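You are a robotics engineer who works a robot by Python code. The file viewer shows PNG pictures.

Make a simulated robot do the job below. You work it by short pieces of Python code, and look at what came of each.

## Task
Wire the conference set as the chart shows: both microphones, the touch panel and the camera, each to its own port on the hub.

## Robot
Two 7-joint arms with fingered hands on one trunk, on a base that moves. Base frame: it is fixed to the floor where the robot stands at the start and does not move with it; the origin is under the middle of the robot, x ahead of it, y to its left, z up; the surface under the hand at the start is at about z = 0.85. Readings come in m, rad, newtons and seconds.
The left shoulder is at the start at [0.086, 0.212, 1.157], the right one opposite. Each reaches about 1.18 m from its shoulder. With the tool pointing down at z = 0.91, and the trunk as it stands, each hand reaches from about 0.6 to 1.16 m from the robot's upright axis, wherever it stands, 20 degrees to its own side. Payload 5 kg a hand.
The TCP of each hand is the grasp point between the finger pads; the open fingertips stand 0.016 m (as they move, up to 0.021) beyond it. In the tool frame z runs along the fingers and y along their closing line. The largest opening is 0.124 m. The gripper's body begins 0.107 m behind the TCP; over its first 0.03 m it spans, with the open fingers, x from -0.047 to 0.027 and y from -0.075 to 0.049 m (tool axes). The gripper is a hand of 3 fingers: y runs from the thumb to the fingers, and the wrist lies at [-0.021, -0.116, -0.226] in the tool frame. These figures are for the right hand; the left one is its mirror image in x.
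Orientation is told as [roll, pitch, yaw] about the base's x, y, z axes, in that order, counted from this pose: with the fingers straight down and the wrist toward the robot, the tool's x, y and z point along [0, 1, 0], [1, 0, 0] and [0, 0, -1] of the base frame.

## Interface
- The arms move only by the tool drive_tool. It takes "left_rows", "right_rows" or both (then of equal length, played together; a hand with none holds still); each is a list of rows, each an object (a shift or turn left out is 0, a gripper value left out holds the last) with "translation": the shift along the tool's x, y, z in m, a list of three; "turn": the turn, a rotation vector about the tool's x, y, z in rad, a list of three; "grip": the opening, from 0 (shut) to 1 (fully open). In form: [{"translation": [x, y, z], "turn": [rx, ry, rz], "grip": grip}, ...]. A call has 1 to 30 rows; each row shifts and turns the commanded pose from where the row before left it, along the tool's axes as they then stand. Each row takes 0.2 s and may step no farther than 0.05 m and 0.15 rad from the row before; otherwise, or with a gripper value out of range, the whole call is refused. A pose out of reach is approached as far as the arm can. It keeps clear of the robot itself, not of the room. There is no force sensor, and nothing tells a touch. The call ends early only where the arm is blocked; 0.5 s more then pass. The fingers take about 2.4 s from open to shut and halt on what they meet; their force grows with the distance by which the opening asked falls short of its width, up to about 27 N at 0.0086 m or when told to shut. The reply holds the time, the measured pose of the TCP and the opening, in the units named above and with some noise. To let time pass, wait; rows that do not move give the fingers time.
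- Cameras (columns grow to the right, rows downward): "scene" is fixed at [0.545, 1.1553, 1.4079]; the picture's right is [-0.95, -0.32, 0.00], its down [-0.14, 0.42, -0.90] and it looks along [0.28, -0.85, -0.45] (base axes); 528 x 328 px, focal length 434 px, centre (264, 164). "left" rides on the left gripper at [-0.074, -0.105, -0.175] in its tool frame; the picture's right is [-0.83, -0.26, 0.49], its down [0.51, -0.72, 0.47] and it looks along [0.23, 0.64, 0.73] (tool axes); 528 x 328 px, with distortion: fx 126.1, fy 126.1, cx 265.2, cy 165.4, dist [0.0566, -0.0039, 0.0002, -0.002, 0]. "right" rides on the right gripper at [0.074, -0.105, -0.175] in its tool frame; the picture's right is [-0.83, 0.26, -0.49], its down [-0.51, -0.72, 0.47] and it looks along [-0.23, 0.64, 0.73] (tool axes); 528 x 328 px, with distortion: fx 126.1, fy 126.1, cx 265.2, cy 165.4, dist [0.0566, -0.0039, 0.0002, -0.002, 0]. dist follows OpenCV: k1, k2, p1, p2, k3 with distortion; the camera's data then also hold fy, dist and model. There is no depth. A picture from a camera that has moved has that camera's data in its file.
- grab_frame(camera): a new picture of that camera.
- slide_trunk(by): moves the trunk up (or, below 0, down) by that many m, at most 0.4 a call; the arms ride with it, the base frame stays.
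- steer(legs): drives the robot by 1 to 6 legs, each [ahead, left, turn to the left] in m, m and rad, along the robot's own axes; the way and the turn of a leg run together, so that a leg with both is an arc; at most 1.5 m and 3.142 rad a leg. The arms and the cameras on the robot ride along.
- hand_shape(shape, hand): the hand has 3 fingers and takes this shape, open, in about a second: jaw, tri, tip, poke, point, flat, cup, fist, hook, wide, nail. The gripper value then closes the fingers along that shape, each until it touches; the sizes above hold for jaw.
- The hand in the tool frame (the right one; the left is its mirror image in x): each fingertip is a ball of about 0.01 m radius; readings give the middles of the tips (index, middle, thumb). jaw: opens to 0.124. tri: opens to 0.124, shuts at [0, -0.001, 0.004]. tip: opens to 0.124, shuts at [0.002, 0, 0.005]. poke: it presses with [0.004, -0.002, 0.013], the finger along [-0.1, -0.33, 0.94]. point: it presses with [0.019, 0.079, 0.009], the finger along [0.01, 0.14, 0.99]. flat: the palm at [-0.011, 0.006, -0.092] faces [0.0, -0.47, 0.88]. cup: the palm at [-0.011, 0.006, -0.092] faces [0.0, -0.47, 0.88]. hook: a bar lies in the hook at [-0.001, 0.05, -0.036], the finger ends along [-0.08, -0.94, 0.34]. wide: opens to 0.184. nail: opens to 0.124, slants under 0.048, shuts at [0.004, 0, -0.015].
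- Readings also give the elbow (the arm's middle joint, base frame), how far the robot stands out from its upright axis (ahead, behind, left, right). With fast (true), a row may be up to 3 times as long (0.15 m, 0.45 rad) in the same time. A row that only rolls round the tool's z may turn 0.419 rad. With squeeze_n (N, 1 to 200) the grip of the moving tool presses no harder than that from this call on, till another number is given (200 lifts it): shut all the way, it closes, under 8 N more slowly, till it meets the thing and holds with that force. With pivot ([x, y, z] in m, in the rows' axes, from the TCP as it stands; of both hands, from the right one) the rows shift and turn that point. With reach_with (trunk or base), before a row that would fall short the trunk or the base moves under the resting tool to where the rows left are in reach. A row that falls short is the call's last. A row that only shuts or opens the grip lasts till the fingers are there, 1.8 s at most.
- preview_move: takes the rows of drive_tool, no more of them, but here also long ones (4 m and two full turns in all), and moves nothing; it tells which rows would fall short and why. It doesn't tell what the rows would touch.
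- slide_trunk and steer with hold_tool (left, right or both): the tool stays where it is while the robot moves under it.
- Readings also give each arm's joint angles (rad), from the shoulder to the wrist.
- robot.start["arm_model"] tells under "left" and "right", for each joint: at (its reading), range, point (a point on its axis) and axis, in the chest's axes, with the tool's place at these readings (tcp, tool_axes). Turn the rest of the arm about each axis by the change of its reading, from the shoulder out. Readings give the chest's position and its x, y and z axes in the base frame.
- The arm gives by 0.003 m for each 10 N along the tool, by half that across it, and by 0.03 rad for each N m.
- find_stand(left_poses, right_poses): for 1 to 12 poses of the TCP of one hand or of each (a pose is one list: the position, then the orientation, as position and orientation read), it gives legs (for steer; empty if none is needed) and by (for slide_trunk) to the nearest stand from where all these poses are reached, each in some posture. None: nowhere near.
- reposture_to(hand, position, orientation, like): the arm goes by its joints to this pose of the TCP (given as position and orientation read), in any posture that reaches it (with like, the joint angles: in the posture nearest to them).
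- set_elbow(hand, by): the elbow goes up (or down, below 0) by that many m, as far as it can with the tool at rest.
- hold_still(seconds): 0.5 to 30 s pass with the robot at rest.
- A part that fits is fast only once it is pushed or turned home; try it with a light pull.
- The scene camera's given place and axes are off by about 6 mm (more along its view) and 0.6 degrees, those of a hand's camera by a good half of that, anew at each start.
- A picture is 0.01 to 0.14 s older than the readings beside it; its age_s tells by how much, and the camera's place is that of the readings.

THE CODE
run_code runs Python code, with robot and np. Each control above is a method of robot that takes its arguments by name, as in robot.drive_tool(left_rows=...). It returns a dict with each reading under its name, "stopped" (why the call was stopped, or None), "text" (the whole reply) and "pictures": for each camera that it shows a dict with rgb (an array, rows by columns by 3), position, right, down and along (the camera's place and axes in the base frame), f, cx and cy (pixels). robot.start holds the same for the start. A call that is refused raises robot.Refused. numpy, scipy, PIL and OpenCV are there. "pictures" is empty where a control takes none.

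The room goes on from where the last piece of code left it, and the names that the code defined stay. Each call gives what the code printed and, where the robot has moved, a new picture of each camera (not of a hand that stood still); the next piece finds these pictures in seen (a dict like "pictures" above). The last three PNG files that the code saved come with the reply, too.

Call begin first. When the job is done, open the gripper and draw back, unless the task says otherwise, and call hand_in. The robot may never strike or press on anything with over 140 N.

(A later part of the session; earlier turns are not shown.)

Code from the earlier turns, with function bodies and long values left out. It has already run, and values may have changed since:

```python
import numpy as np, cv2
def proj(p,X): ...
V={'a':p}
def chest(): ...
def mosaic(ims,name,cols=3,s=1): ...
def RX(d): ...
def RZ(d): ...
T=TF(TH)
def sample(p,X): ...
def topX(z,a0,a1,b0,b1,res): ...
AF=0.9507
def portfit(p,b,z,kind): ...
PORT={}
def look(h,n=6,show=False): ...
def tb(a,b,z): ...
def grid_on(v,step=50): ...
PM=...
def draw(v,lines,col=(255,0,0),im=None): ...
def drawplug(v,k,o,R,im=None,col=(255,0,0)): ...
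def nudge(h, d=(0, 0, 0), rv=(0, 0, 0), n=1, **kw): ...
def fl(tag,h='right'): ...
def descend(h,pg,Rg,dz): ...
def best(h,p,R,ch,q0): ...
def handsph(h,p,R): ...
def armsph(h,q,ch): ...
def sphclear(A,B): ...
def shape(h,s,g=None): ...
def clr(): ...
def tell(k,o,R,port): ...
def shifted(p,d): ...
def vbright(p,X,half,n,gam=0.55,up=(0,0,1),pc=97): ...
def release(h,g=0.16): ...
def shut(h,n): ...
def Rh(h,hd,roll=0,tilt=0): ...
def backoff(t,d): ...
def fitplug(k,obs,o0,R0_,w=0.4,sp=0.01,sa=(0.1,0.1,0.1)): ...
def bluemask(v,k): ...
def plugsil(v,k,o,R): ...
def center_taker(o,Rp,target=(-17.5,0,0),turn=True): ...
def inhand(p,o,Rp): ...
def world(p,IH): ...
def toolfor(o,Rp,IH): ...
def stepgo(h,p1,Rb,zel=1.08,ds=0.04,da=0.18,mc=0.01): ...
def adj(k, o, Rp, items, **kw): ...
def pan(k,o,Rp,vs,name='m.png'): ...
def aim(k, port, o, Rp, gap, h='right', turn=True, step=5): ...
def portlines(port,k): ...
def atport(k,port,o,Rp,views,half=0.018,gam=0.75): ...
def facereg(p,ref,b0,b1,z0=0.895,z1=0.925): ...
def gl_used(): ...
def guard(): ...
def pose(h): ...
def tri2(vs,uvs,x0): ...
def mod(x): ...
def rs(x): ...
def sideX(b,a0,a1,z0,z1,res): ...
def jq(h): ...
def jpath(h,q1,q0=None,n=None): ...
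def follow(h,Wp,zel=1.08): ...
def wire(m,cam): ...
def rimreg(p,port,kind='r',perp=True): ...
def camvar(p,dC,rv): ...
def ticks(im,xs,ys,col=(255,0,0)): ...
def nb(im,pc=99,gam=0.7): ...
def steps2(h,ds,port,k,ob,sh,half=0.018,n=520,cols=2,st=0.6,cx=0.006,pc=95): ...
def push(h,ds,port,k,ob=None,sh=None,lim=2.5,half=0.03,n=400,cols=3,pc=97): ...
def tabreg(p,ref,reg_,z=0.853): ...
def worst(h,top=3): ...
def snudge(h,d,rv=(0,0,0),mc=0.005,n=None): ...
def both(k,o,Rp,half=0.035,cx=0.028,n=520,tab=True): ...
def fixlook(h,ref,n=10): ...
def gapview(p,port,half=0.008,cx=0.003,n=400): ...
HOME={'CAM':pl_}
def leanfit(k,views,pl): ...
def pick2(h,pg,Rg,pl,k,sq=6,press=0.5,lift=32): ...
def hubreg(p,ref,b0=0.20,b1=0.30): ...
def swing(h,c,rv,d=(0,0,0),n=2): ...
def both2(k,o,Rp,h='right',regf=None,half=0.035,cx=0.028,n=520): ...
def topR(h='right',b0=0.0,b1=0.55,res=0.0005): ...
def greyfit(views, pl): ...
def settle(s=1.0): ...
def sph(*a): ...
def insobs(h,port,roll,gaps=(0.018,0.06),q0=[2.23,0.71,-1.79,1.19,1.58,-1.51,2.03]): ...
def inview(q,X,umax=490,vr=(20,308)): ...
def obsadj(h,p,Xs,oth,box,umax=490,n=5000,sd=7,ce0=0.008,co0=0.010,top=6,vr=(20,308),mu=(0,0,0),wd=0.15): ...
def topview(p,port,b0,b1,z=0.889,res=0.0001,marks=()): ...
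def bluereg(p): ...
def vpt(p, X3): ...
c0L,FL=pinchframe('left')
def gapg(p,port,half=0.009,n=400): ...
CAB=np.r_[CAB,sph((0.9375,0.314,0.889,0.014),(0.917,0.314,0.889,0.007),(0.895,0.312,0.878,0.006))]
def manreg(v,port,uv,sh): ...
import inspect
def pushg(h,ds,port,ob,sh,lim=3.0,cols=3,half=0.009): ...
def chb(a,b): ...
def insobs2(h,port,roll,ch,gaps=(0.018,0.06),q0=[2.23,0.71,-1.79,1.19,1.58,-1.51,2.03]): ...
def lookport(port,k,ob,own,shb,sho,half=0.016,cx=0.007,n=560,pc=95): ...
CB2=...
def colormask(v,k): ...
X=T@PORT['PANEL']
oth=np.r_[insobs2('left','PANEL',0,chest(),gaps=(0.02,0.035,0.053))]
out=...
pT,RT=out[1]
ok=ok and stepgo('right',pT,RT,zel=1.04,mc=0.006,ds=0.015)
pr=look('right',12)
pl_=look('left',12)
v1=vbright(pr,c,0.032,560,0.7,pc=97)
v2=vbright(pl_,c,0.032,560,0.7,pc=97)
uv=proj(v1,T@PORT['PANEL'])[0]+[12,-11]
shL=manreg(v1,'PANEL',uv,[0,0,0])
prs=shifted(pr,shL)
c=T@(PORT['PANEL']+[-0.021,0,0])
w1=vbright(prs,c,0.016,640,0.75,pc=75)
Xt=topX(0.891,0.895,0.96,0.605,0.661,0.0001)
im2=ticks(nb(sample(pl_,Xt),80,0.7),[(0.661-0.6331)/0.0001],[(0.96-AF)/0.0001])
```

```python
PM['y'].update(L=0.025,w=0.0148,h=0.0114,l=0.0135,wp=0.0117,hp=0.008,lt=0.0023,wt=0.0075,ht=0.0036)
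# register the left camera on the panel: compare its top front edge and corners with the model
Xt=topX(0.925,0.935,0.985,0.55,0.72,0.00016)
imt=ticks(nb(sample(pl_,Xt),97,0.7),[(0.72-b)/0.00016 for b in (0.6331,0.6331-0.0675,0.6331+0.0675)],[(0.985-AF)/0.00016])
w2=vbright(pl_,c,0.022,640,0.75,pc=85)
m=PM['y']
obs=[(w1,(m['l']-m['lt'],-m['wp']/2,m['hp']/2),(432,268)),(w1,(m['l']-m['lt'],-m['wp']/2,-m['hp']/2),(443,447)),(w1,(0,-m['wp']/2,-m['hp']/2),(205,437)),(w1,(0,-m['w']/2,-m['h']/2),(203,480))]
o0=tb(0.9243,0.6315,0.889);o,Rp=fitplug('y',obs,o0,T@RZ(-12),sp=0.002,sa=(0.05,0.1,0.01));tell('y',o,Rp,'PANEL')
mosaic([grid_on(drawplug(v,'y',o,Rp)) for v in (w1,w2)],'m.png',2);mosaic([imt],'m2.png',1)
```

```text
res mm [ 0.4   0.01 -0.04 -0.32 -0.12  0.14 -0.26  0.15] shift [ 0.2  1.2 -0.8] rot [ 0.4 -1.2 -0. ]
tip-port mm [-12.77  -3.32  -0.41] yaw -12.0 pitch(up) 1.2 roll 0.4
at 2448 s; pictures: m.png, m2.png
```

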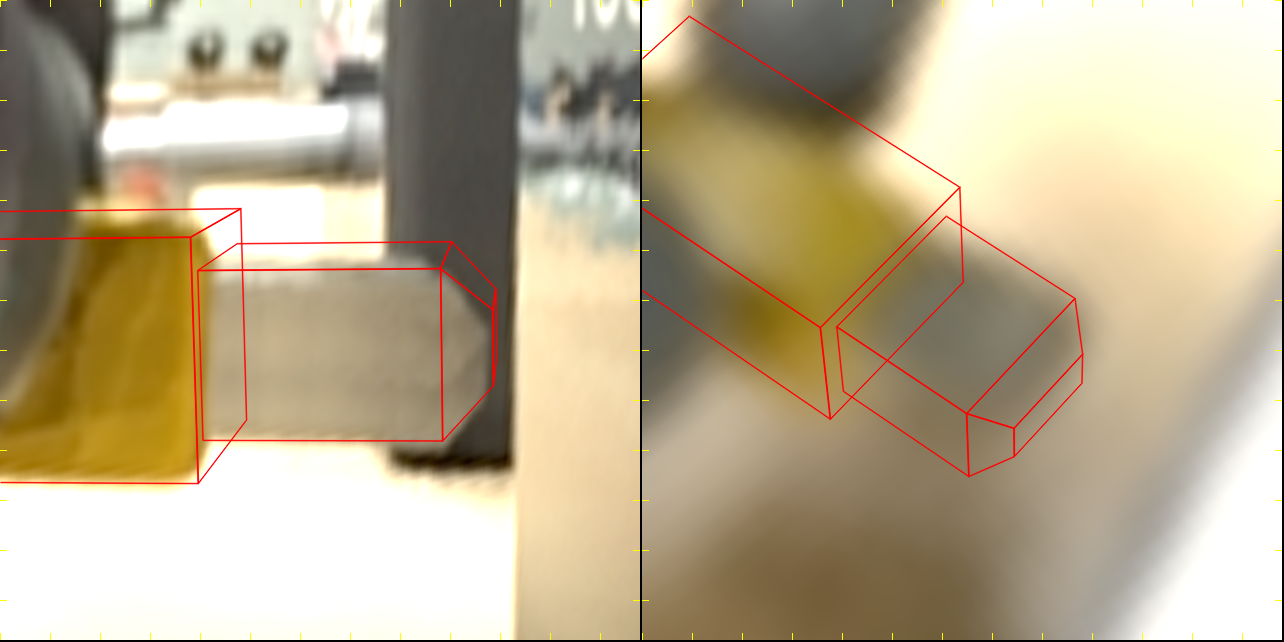

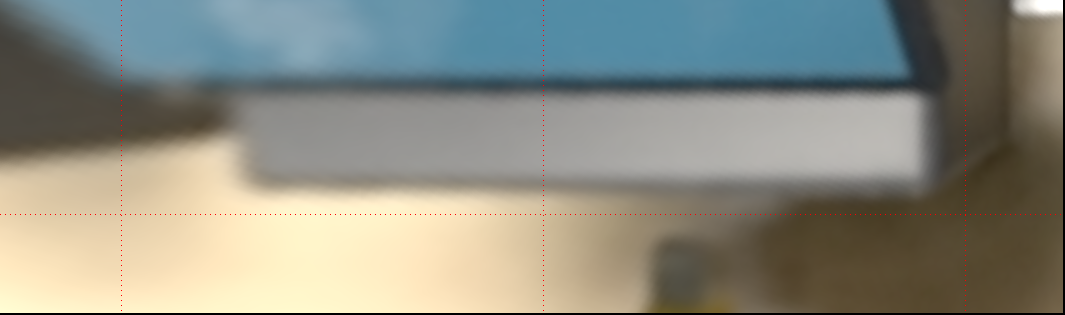

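```python
o,Rp=fitplug('y',obs,o0,T@RZ(-6)@RX(-3.5),sp=0.002,sa=(0.005,0.1,0.005));tell('y',o,Rp,'PANEL')
mosaic([grid_on(drawplug(v,'y',o,Rp)) for v in (w1,w2)],'m2.png',2)
aim('y','PANEL',o,Rp,5.5,h='left');clr();fl('','left')
def lookY(port,gap,ob='right',own='left',half=0.014,cx=0.006,off=(0,0,0),pc=80):
    X=T@PORT[port];pr=shifted(look(ob,14),shL);po=look(own,14)
    o=T@(PORT[port]+[-gap/1000-PM['y']['l'],0,0]+np.array(off)/1000)
    v=vbright(pr,X-T@[cx,0,0],half,620,0.8,pc=pc);v2=vbright(po,X-T@[0.014,0,0],0.02,620,0.75,pc=85)
    mosaic([grid_on(v),grid_on(v2),grid_on(draw(v,portlines(port,'y'),(0,255,0),drawplug(v,'y',o,T))),grid_on(draw(v2,portlines(port,'y'),(0,255,0),drawplug(v2,'y',o,T)))],'m.png',2);return pr,po,v,v2
pr,po,v,v2=lookY('PANEL',5.5)
```

```text
res mm [ 0.47  0.   -0.07 -0.36 -0.19  0.19 -0.19  0.12] shift [-0.3  1.2 -1.1] rot [ 0.  -0.4 -0. ]
tip-port mm [-13.15  -1.9   -0.99] yaw -6.0 pitch(up) 0.4 roll -3.5
aim [ 7.5 -1.3  1.2] [3.5 0.2 6. ]
clear env L 0.011/0.051 R 0.012/0.025  LR 0.025
 2449.6 w 0.0068 gap 31.2 [[-6.4, 13.4, -13.9], [12.5, -1.8, -70.6], [-2.7, -17.4, -17.2]]
at 2450 s; pictures: scene, left, m2.png, m.png
```

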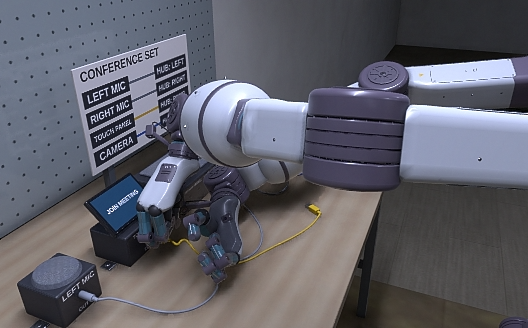

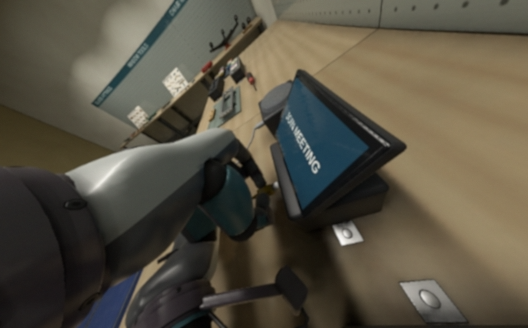

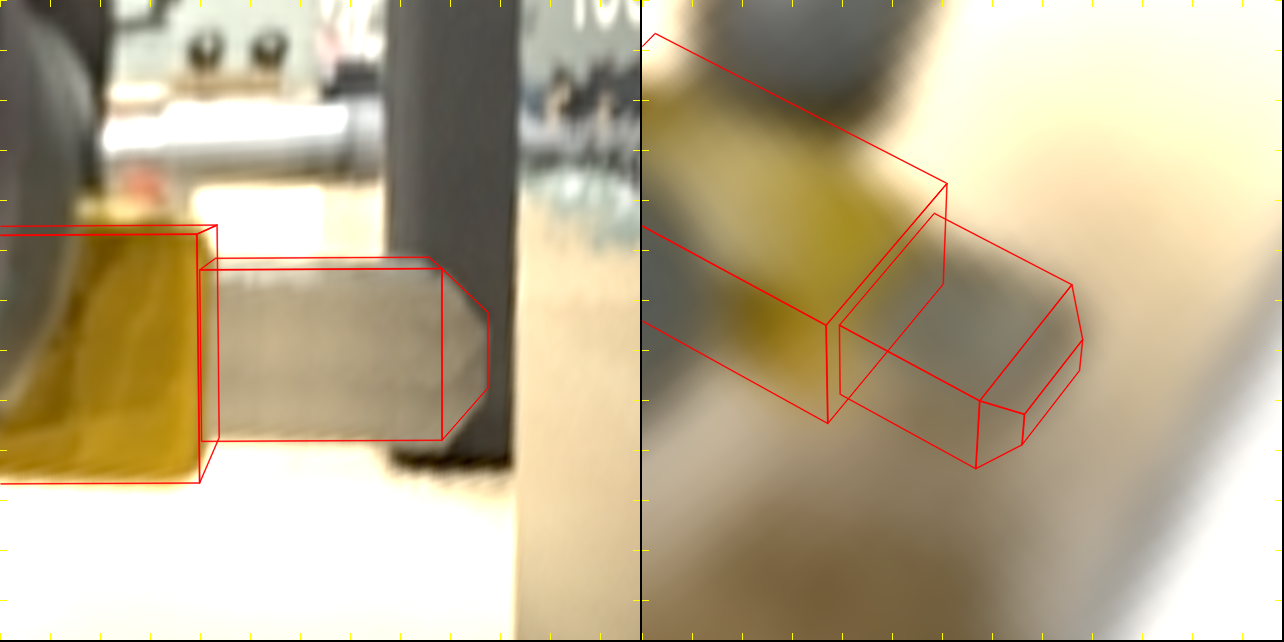

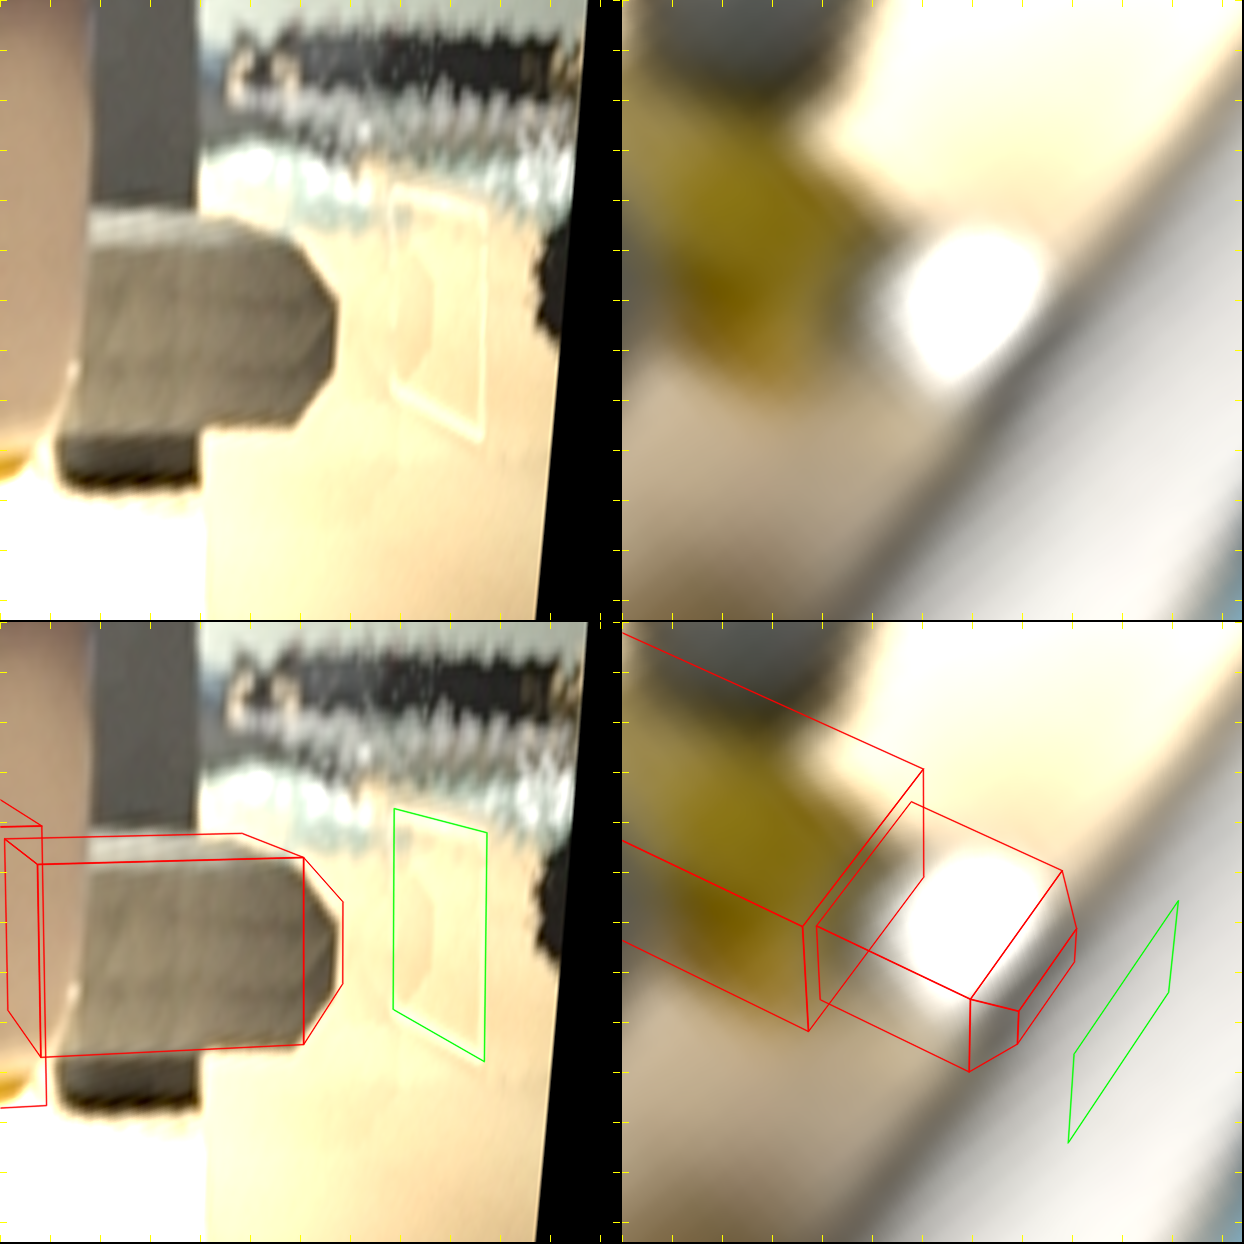

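```python
tipc=T@(PORT['PANEL']+[-0.0058,0,-0.0006])
swing('left',tipc,(0,-2,0),(3.3,0,0.5));settle(1.2)
pr,po,v,v2=lookY('PANEL',2.5);clr()
```

```text
swing [ 3.5 -0.  -0.6]
clear env L 0.010/0.052 R 0.012/0.023  LR 0.023
at 2452 s; pictures: scene, m.png
```

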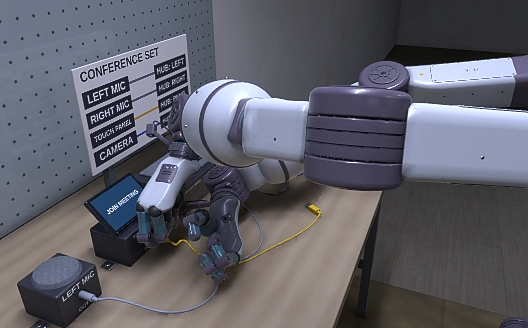

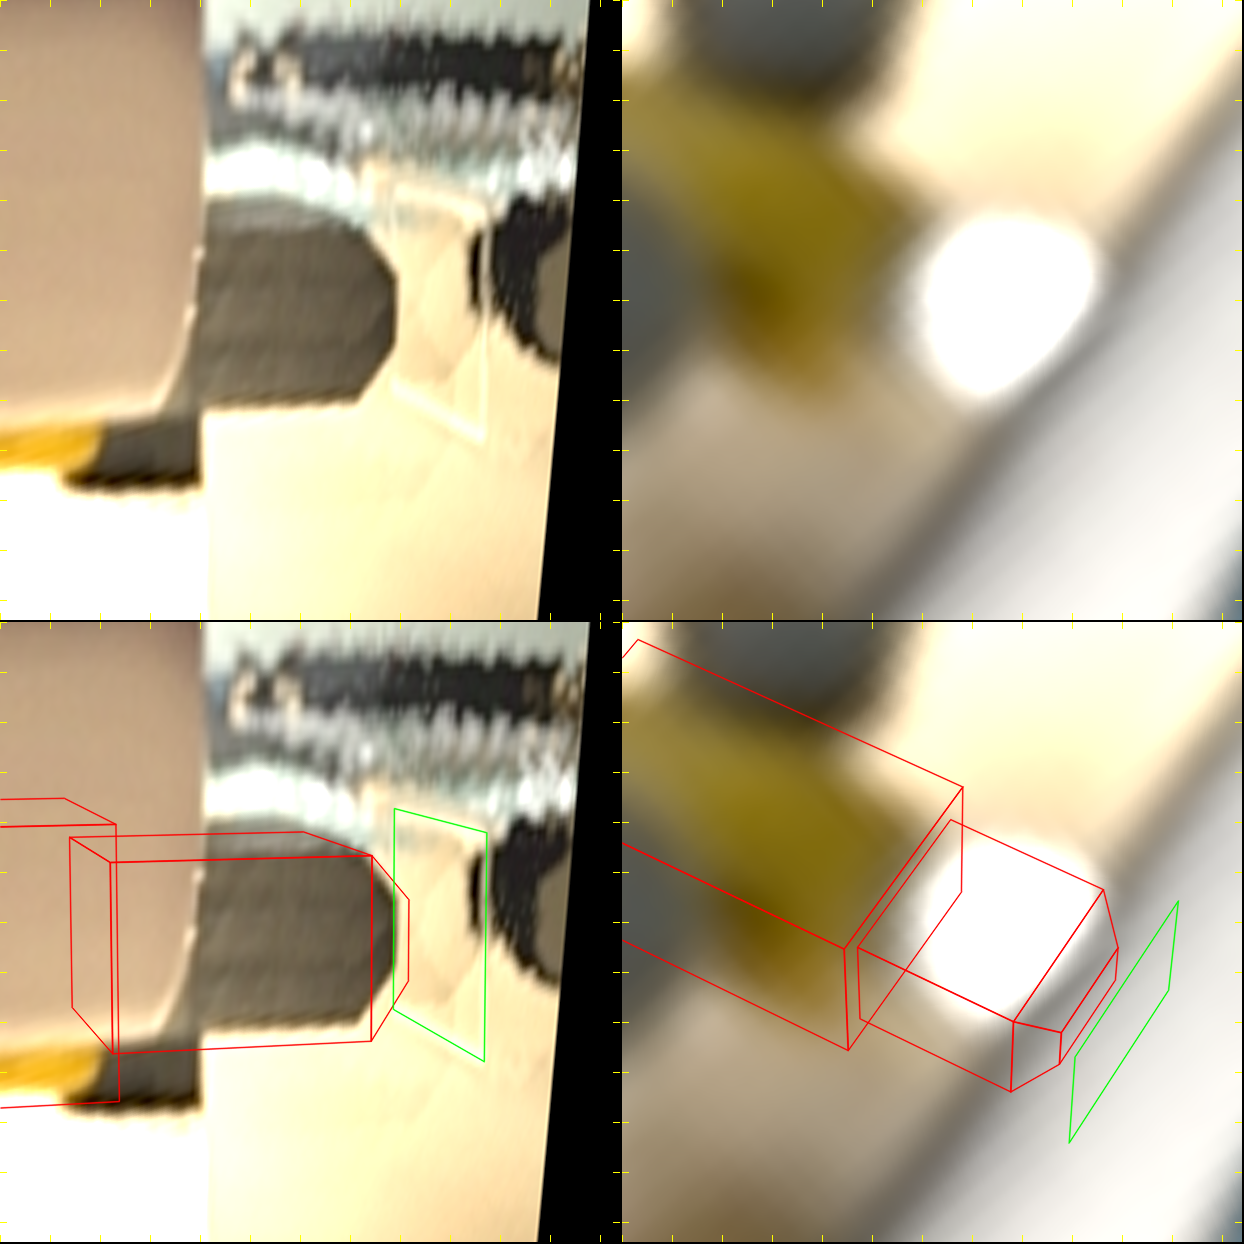

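```python
steps2('left',[[2,-0.5,-0.7],[2,0,0],[2,0,0],lambda: shut('left',12),[2,0,0],[2,0,0]],'PANEL','y','right',shL,half=0.014,cx=0.006,st=0.5,cols=3,n=420,pc=85);clr()
```

```text
[ 2.  -0.5 -0.7] lag [0.4 0.7 0.5] w 0.0068 idx/thumb moved [[0.0, 0.0, 0.0], [0.0, 0.0, 0.0]] i-t [ 0.4 31.2 -1.5]
[ 4.  -0.5 -0.7] lag [-0.7  1.1  1.2] w 0.0068 idx/thumb moved [[0.0, 0.0, 0.0], [0.0, 0.0, 0.0]] i-t [ 0.4 31.2 -1.5]
[ 6.  -0.5 -0.7] lag [-0.6  1.5  1.5] w 0.0068 idx/thumb moved [[0.0, 0.0, 0.0], [0.0, 0.0, 0.0]] i-t [ 0.4 31.2 -1.5]
[ 6.  -0.5 -0.7] lag [-0.4  1.3  1.6] w 0.0071 idx/thumb moved [[0.0, 0.0, 0.0], [-0.2, 0.9, -0.6]] i-t [ 0.7 30.2 -1. ]
[ 8.  -0.5 -0.7] lag [-1.   1.3  2.1] w 0.007 idx/thumb moved [[0.0, 0.0, 0.0], [-0.2, 0.9, -0.6]] i-t [ 0.7 30.2 -1.1]
[10.  -0.5 -0.7] lag [-2.4 -0.4  1.4] w 0.007 idx/thumb moved [[0.0, 0.0, 0.0], [-0.2, 0.9, -0.6]] i-t [ 0.6 30.2 -1. ]
clear env L 0.003/0.046 R 0.012/0.024  LR 0.021
at 2462 s; pictures: scene, left, m.png
```

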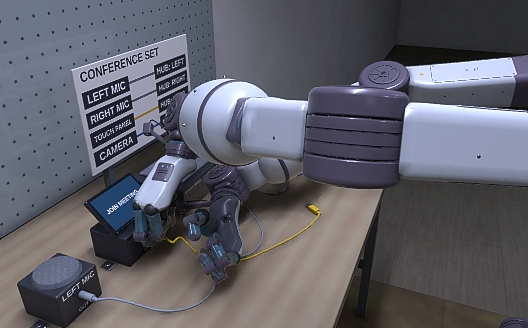

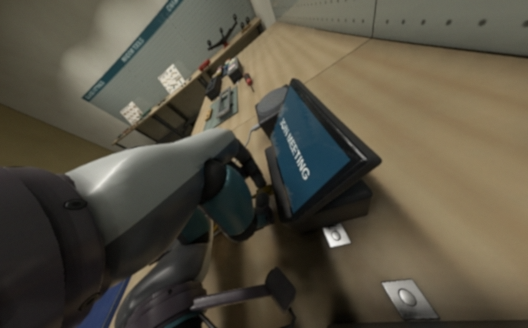

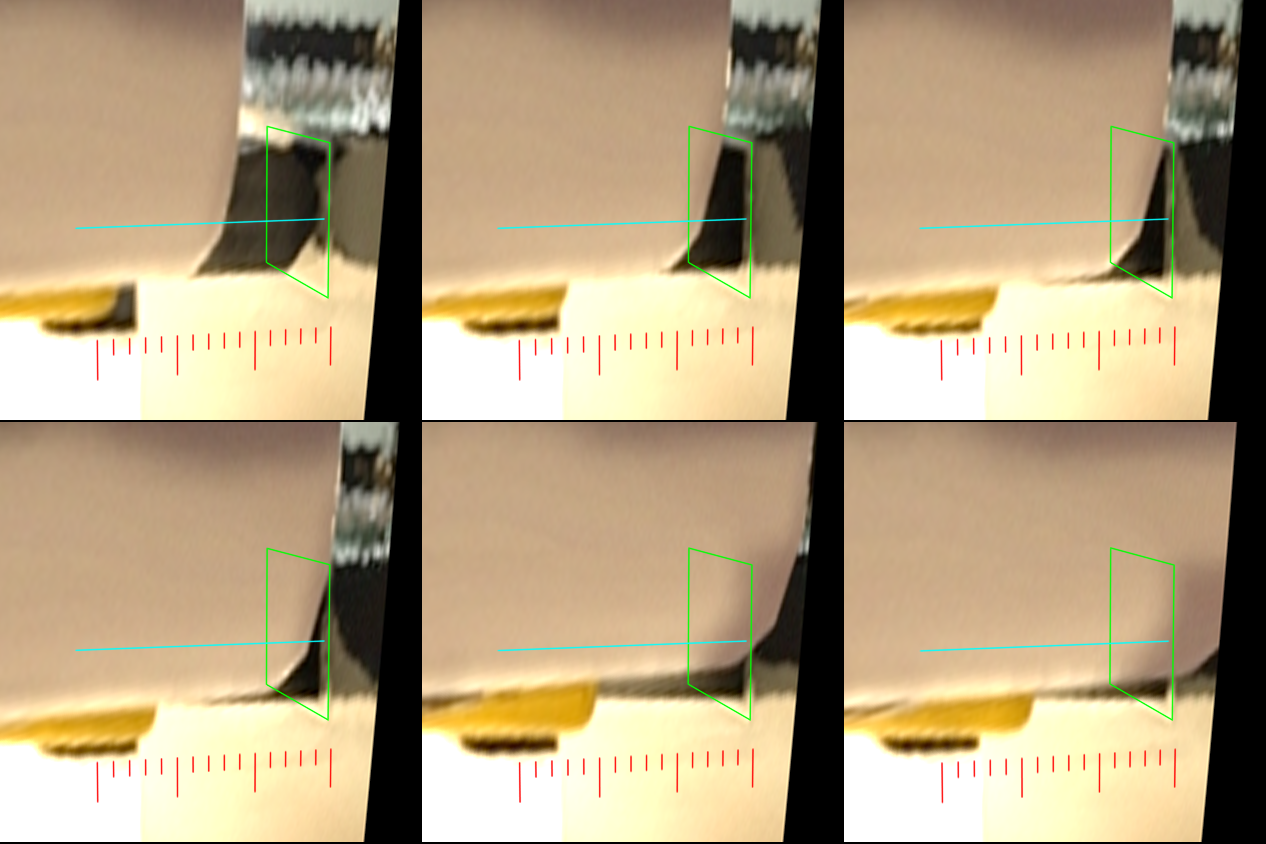

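```python
steps2('left',[[1.5,0,-0.8],[1.5,0,0],[1.5,0,-0.3]],'PANEL','y','right',shL,half=0.016,cx=0.009,st=0.5,cols=3,n=420,pc=85);clr();worst('left')
```

```text
[ 1.5  0.  -0.8] lag [0.8 1.  1.2] w 0.007 idx/thumb moved [[0.0, 0.0, 0.0], [0.0, 0.0, 0.0]] i-t [ 0.6 30.2 -1. ]
[ 3.   0.  -0.8] lag [-0.8  0.5 -0. ] w 0.007 idx/thumb moved [[0.0, 0.0, 0.0], [-0.8, 0.4, 0.9]] i-t [ 1.4 29.9 -1.9]
[ 4.5  0.  -1.1] lag [-1.4  0.2  1.2] w 0.0071 idx/thumb moved [[0.0, 0.0, 0.0], [-0.8, 0.4, 0.9]] i-t [ 1.4 29.9 -1.9]
clear env L -0.000/0.044 R 0.013/0.025  LR 0.023
left (np.float64(-0.0001), 'box', 5, 'sph', 10, [0.929, 0.59, 0.934], np.float64(0.021666666666666667))
left (np.float64(0.0046), 'box', 6, 'sph', 4, [0.918, 0.626, 0.988], np.float64(0.042))
left (np.float64(0.0133), 'box', 0, 'sph', 12, [0.926, 0.632, 0.886], np.float64(0.022))
at 2467 s; pictures: scene, left, m.png
```

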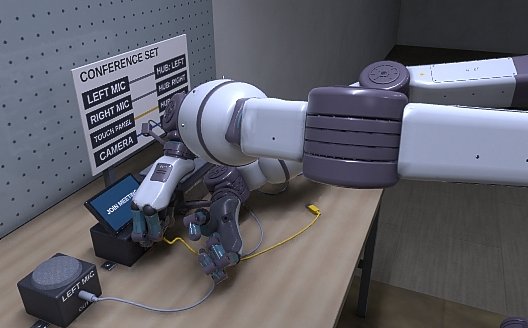

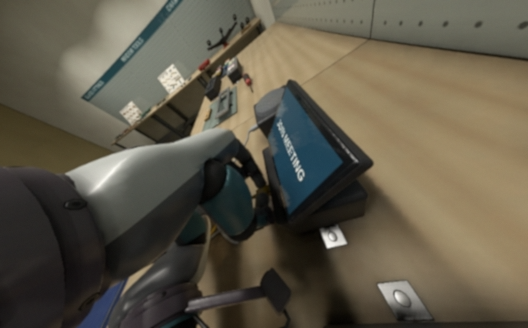

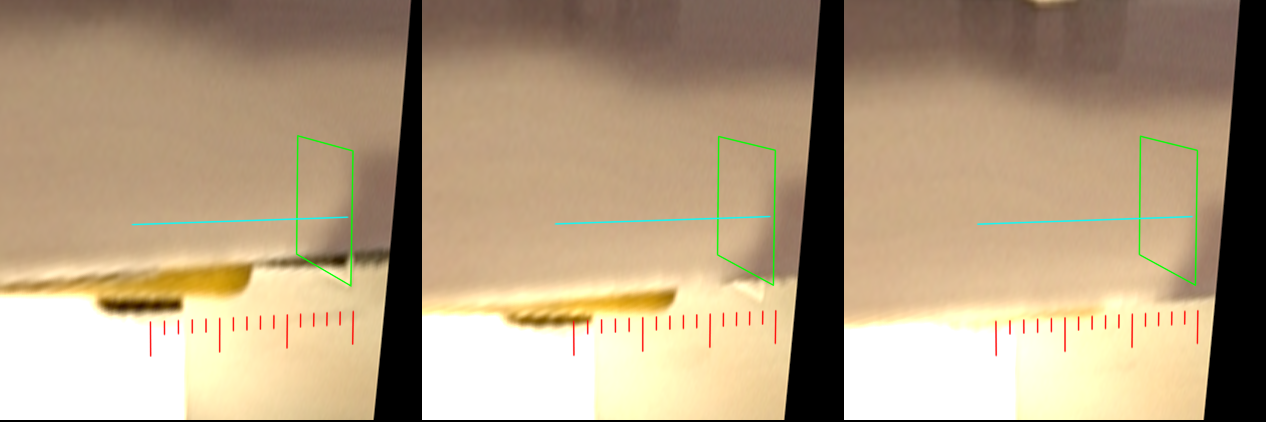

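```python
nudge('left',[-1.8,0,0.6]);settle(0.6);release('left',0.2);clr()
print(snudge('left',[-3,2,12],mc=-0.003));print(snudge('left',[-8,6,25],mc=-0.003));settle(0.6);clr()
pr=shifted(look('right',12),shL);pl_=look('left',10);c=T@(PORT['PANEL']+[-0.02,0,0])
oP=T@(PORT['PANEL']+[-0.007,0,0])
v1=vbright(pr,c,0.03,560,0.7,pc=90);v2=vbright(pl_,c,0.03,560,0.7,pc=90)
mosaic([grid_on(v1),grid_on(v2),drawplug(v1,'y',oP,T),drawplug(v2,'y',oP,T)],'m.png',2)
```

```text
clear env L -0.002/0.043 R 0.012/0.024  LR 0.022
True
True
clear env L 0.012/0.079 R 0.012/0.024  LR 0.044
at 2474 s; pictures: scene, left, m.png
```

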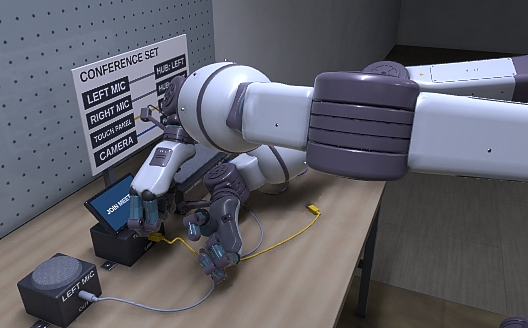

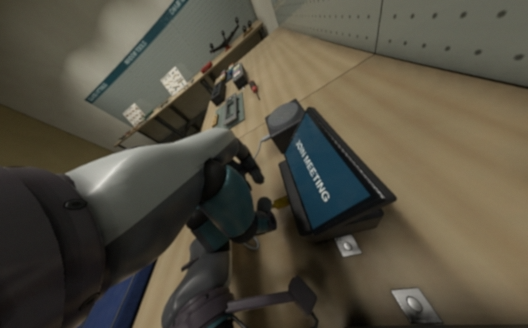

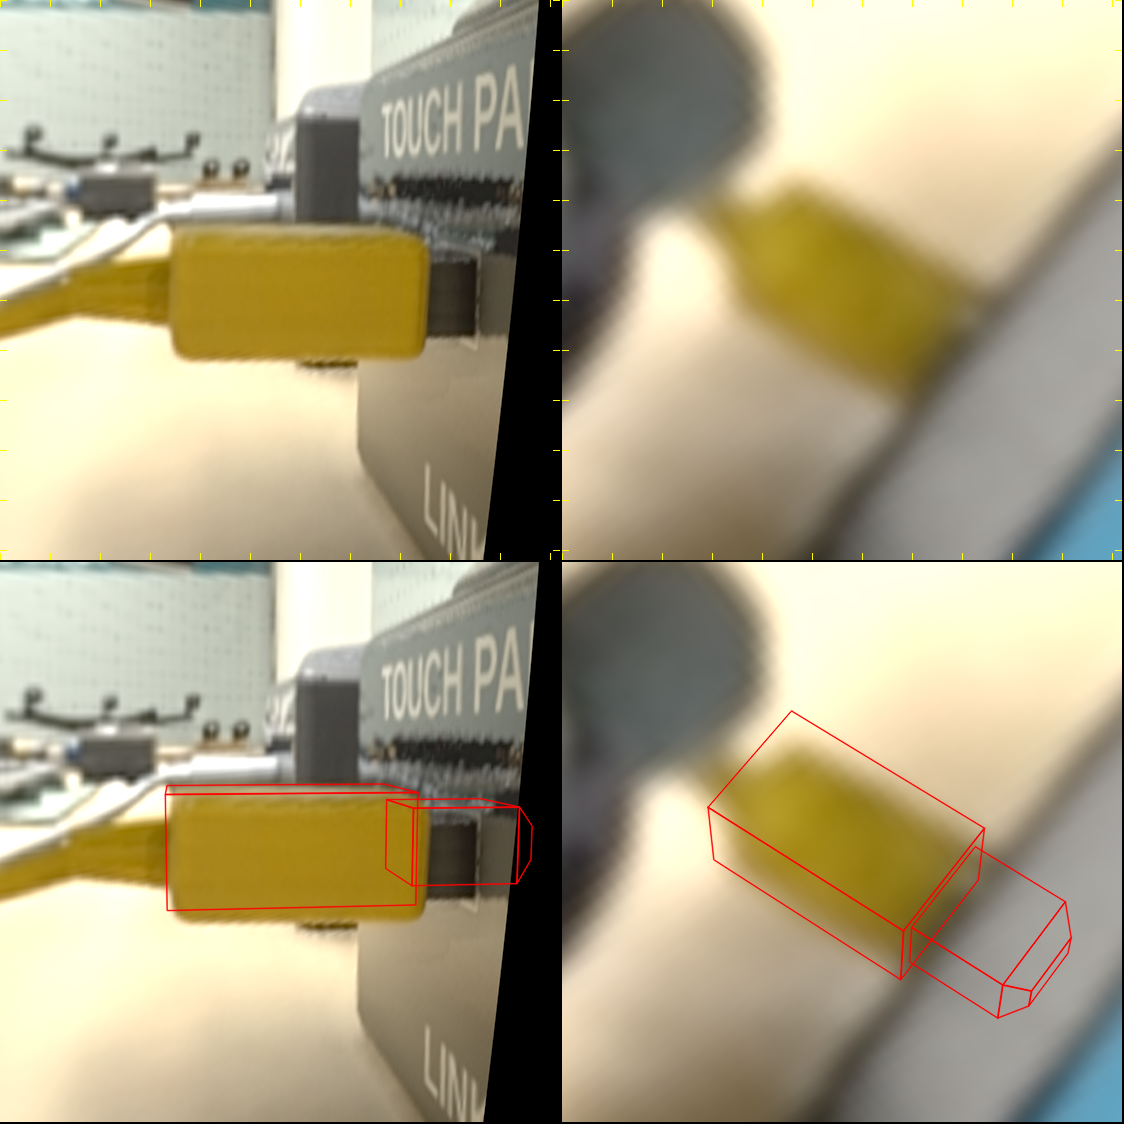

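```python
cn=T@(PORT['PANEL']+[0,-0.0068,-0.00495]);d=np.array([478,348])-proj(v1,cn)[0];print(d)
shL=manreg(v1,'PANEL',proj(v1,T@PORT['PANEL'])[0]+d,shL);print(shL)
snudge('left',[-10,4,4]);shape('left','tip',0.16);clr()
gap=0.0053;PM['y'].update(w=0.014,h=0.012)
Rn=Rh('left',0,-30,0)@FL.T;pn=T@(PORT['PANEL']+[-gap-0.025-0.009,-0.0015,0.001])-Rn@c0L
ok=stepgo('left',pn-Rn[:,2]*0.035,Rn,mc=0.003,ds=0.015);clr()
if ok:
    stepgo('left',pn-Rn[:,2]*0.012,Rn,mc=0.003,ds=0.015);descend('left',pn,Rn,0);clr()
    oP=T@(PORT['PANEL']+[-gap,0,0]);RP=T.copy()
    _=both2('y',oP,RP,h='left')
```

```text
[-2.3001 15.388 ]
[-1.1583  0.1455  0.4191]
tip 2479.4 w 0.0199 gap 41.0 [[-1.5, 20.3, 5.1], [13.3, -4.1, -55.0], [-0.1, -20.7, 4.1]]
clear env L 0.021/0.086 R 0.012/0.024  LR 0.040
left [0.9597 0.5719 0.9262] [ 1.8 26.9 89.8] w 0.0199 elb [0.5487 0.7652 1.2012] q [2.295, 0.757, -1.782, 1.229, 1.571, -1.621, 2.089]
clear env L 0.019/0.106 R 0.012/0.025  LR 0.047
left [0.9589 0.562  0.904 ] [ 2.1 27.2 89.7] w 0.0199 elb [0.5534 0.7621 1.1971] q [2.292, 0.747, -1.82, 1.237, 1.592, -1.578, 2.108]
descend 0 [-0.1 -0.6 -0.5] [0.01 0.02 0.02]
clear env L 0.017/0.078 R 0.012/0.023  LR 0.033
tips-plug [[-35.6, 15.9, -9.6], [-34.1, -20.1, 10.1]]
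at 2488 s; pictures: scene, left, m.png
```

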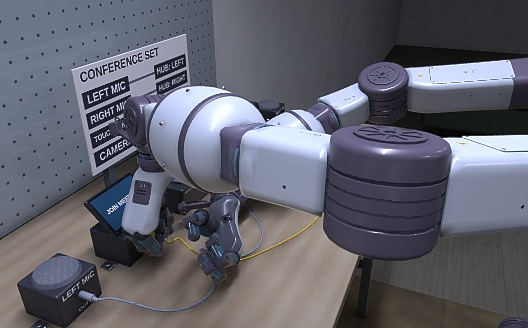

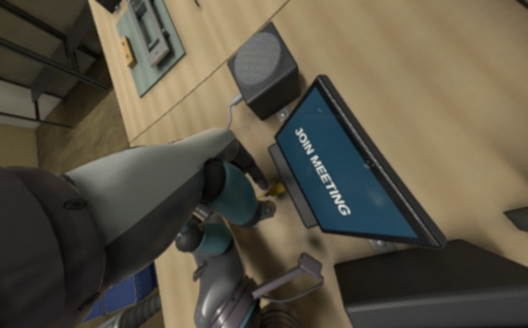

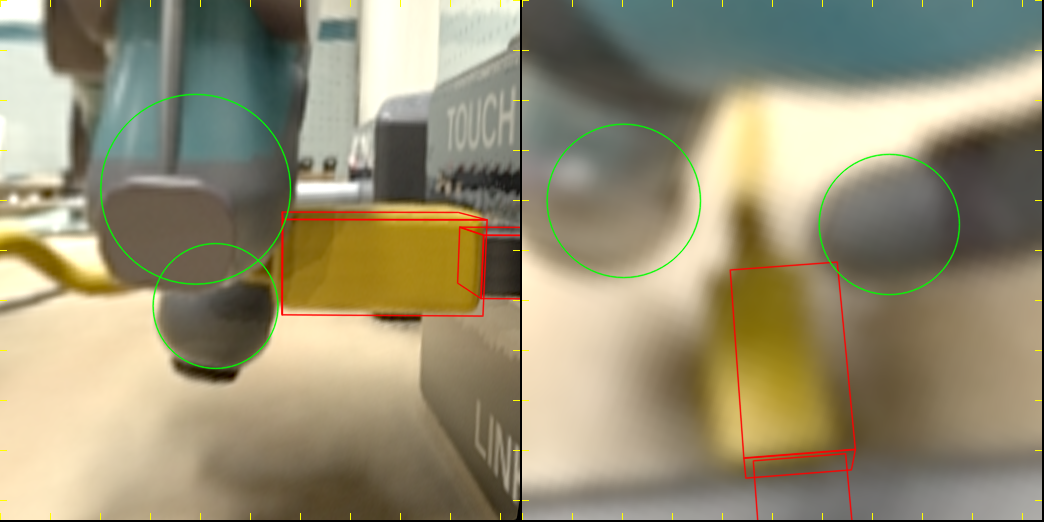

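```python
nudge('left',[0.5,-1.0,0.5]);settle(0.5)
shut('left',8);fl('shut','left')
pushg('left',[[3,0,0],[2.5,0,0],[2,0,0],[2,0,0],[1.5,0,0],[1.5,0,0]],'PANEL','right',shL,lim=4.0,half=0.011)
```

```text
shut 2491.5 w 0.0041 gap 22.5 [[-3.5, 11.9, 4.8], [12.9, -3.2, -69.2], [0.1, -10.3, 3.4]]
[3. 0. 0.] lag [-0.3  2.3  0.6] w 0.0041 idx/thumb moved [[0.0, 0.0, 0.0], [0.0, 0.0, 0.0]] i-t [  2.   19.3 -11.5]
[5.5 0.  0. ] lag [-1.   1.4  0.5] w 0.0041 idx/thumb moved [[0.0, 0.0, 0.0], [-0.6, 0.5, -0.6]] i-t [  2.5  18.7 -10.9]
[7.5 0.  0. ] lag [-2.2  2.1  0.8] w 0.0041 idx/thumb moved [[0.0, 0.0, 0.0], [-1.2, 0.6, 0.6]] i-t [  3.2  18.6 -12.1]
[9.5 0.  0. ] lag [-2.8  2.7 -1.4] w 0.0041 idx/thumb moved [[0.0, 0.0, 0.0], [-1.2, 0.6, 0.6]] i-t [  3.2  18.6 -12.1]
[11.  0.  0.] lag [-4.2  2.3 -1.5] w 0.0041 idx/thumb moved [[-0.8, 0.7, -1.0], [-1.8, 0.7, -0.6]] i-t [  3.   19.3 -11.9]
[12.5  0.   0. ] lag [-3.7  3.1  0.2] w 0.0041 idx/thumb moved [[-0.8, 0.7, -1.0], [-2.2, 0.7, -0.4]] i-t [  3.3  19.2 -12.1]
at 2501 s; pictures: scene, left, m.png
```

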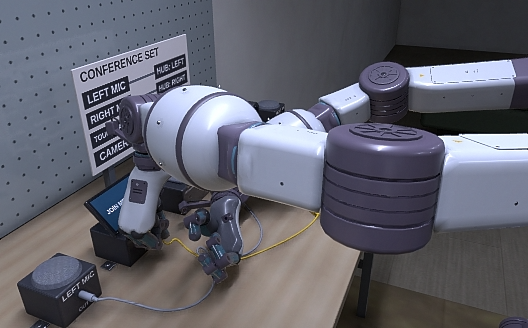

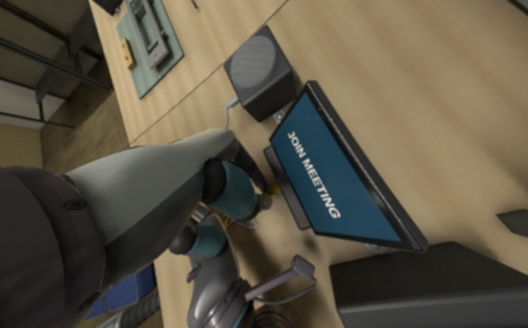

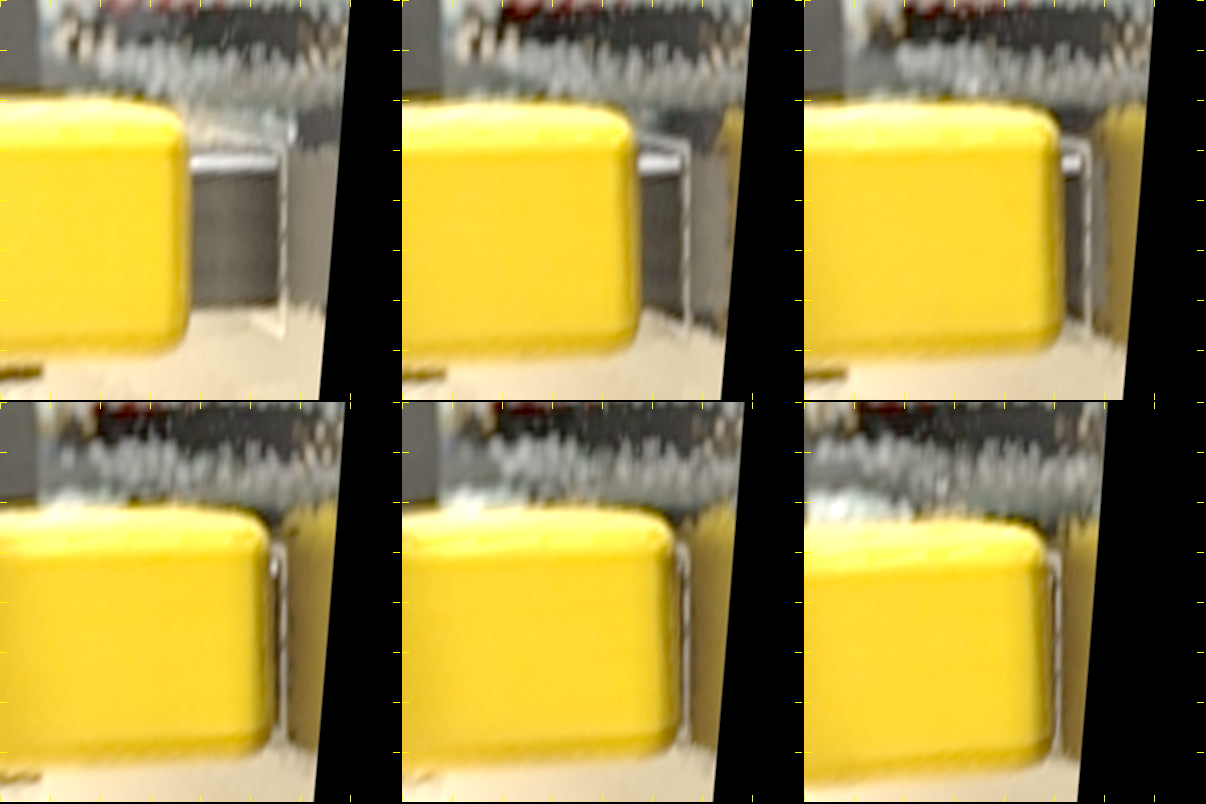

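```python
pushg('left',[[1,-1,0.8],[1,0,0],[1,0,0]],'PANEL','right',shL,lim=2.5,half=0.011);clr()
```

```text
[ 1.  -1.   0.8] lag [-2.  -0.1 -1.4] w 0.0041 idx/thumb moved [[0.0, 0.0, 0.0], [0.0, 0.0, 0.0]] i-t [  3.3  19.2 -12.1]
[ 2.  -1.   0.8] lag [-2.6 -0.4 -0.8] w 0.0042 idx/thumb moved [[0.2, 0.6, -0.6], [0.6, 1.2, 1.2]] i-t [  3.   18.5 -14. ]
[ 3.  -1.   0.8] lag [-3.2 -1.4 -0.8] w 0.0042 idx/thumb moved [[0.2, 0.6, -0.6], [0.6, 1.2, 1.2]] i-t [  3.   18.5 -14. ]
clear env L 0.009/0.073 R 0.014/0.024  LR 0.044
at 2507 s; pictures: scene, m.png
```

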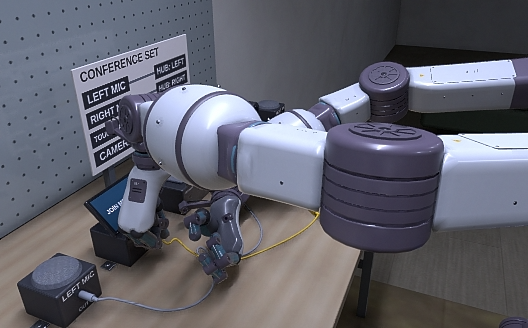

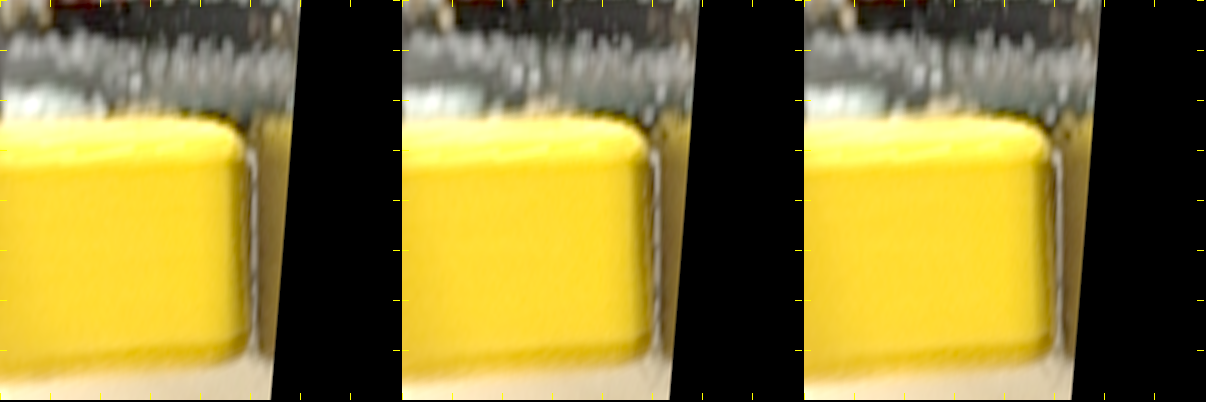

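```python
ims=[]
def gy(port,ob='right',n=16,half=0.008,sh=None):
    p=shifted(look(ob,n),shL if sh is None else sh);V['last']=p
    return grid_on(vbright(p,T@(PORT[port]+[-0.003,-0.005,0]),half,400,0.7,pc=97))
ims.append(gy('PANEL'))
for d in ([0,0,1.5],[0,0,1.2],[0,1.5,-0.7],[0,-1.5,-0.5],[-7.5,0,0]):
    nudge('left',d,n=2);settle(1.0);print((pose('left')[0]@T).round(4));ims.append(gy('PANEL'))
fl('','left');mosaic(ims,'m.png',3)
```

```text
[0.9186 0.6328 0.8957]
[0.9186 0.6326 0.8961]
[0.9186 0.6332 0.896 ]
[0.9186 0.6328 0.896 ]
[0.9164 0.6318 0.895 ]
 2514.4 w 0.0041 gap 22.1 [[-2.8, 12.9, 6.4], [12.2, -3.4, -71.3], [1.1, -8.3, 1.7]]
at 2514 s; pictures: scene, m.png
```

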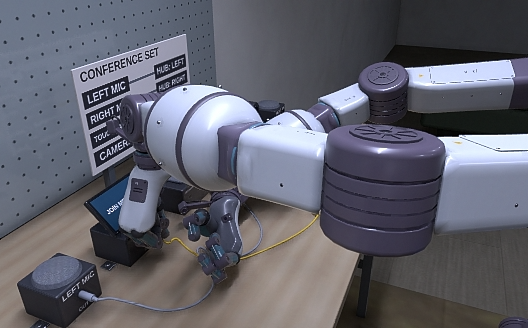

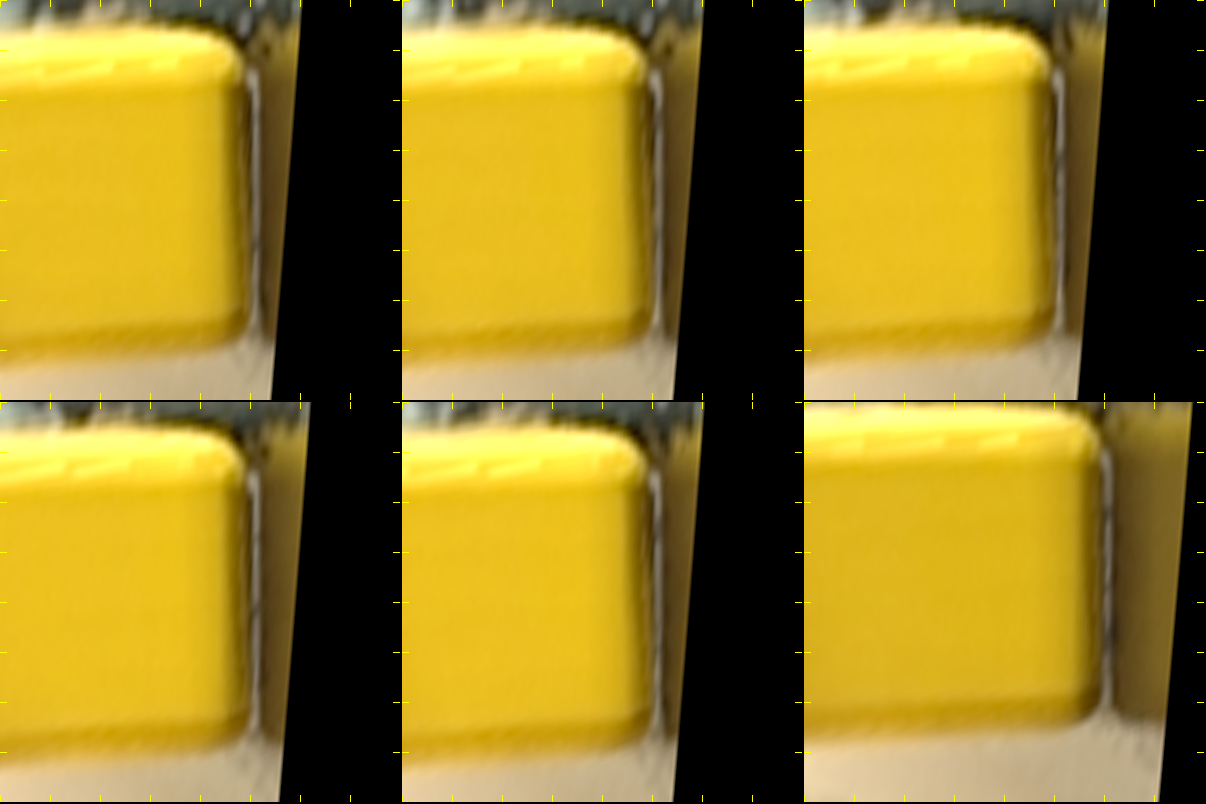

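```python
ims=[];M0=pose('left')[0];cum=0
for d in (-1.5,-1.5,-1.5):
    nudge('left',[d,0,0]);settle(1.0);cum+=d;print(cum,((pose('left')[0]-M0)@T*1000).round(1));fl('','left');ims.append(gy('PANEL'))
mosaic(ims,'m.png',3)
```

```text
-1.5 [-0.4 -0.4  0.1]
 2515.8 w 0.0042 gap 21.9 [[-2.8, 13.0, 4.7], [12.2, -3.4, -71.3], [1.1, -8.3, 1.7]]
-3.0 [ 0.4 -0.3  0.5]
 2517.2 w 0.0042 gap 21.9 [[-2.8, 13.0, 4.7], [12.2, -3.4, -71.3], [1.1, -8.3, 1.7]]
-4.5 [ 0.1 -0.5  0.5]
 2518.5 w 0.0042 gap 21.5 [[-2.8, 13.0, 4.7], [12.2, -3.4, -71.3], [0.6, -8.1, 2.7]]
at 2519 s; pictures: scene, m.png
```

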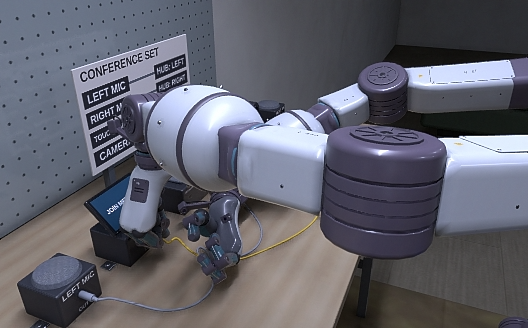

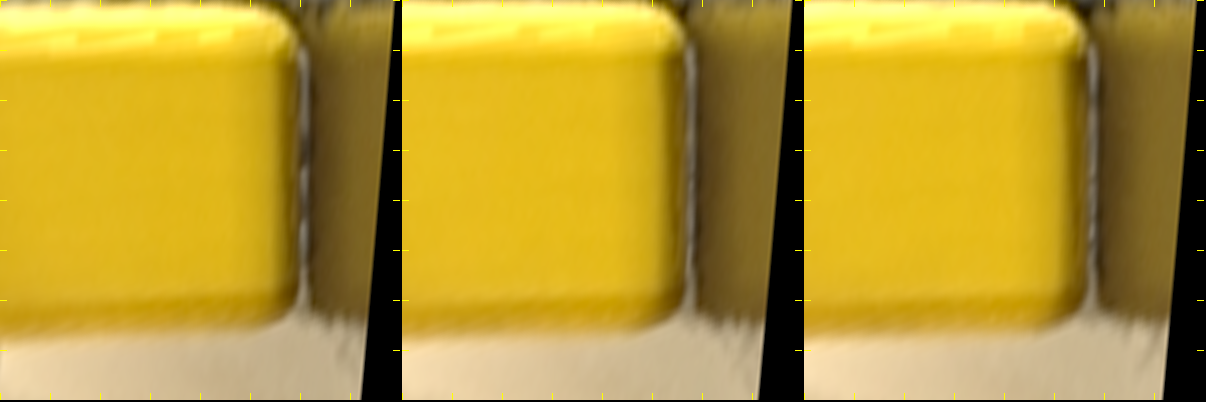

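```python
nudge('left',[1.5,0,0]);release('left',0.16);print(((pose('left')[0]-M0)@T*1000).round(1))
p,R=pose('left');d=(-R[:,2]*0.035)@T*1000+np.array([-4,0,0]);print(snudge('left',d,mc=0.003));settle(0.6);clr()
im=gy('PANEL');HOME['PANEL']=V['last']
mosaic([im,grid_on(vbright(V['last'],T@(PORT['PANEL']+[-0.025,0,0]),0.04,400,0.7,pc=95))],'m.png',2)
```

```text
[-0.5  0.1  1.8]
True
clear env L 0.016/0.108 R 0.012/0.024  LR 0.051
at 2525 s; pictures: scene, left, m.png
```

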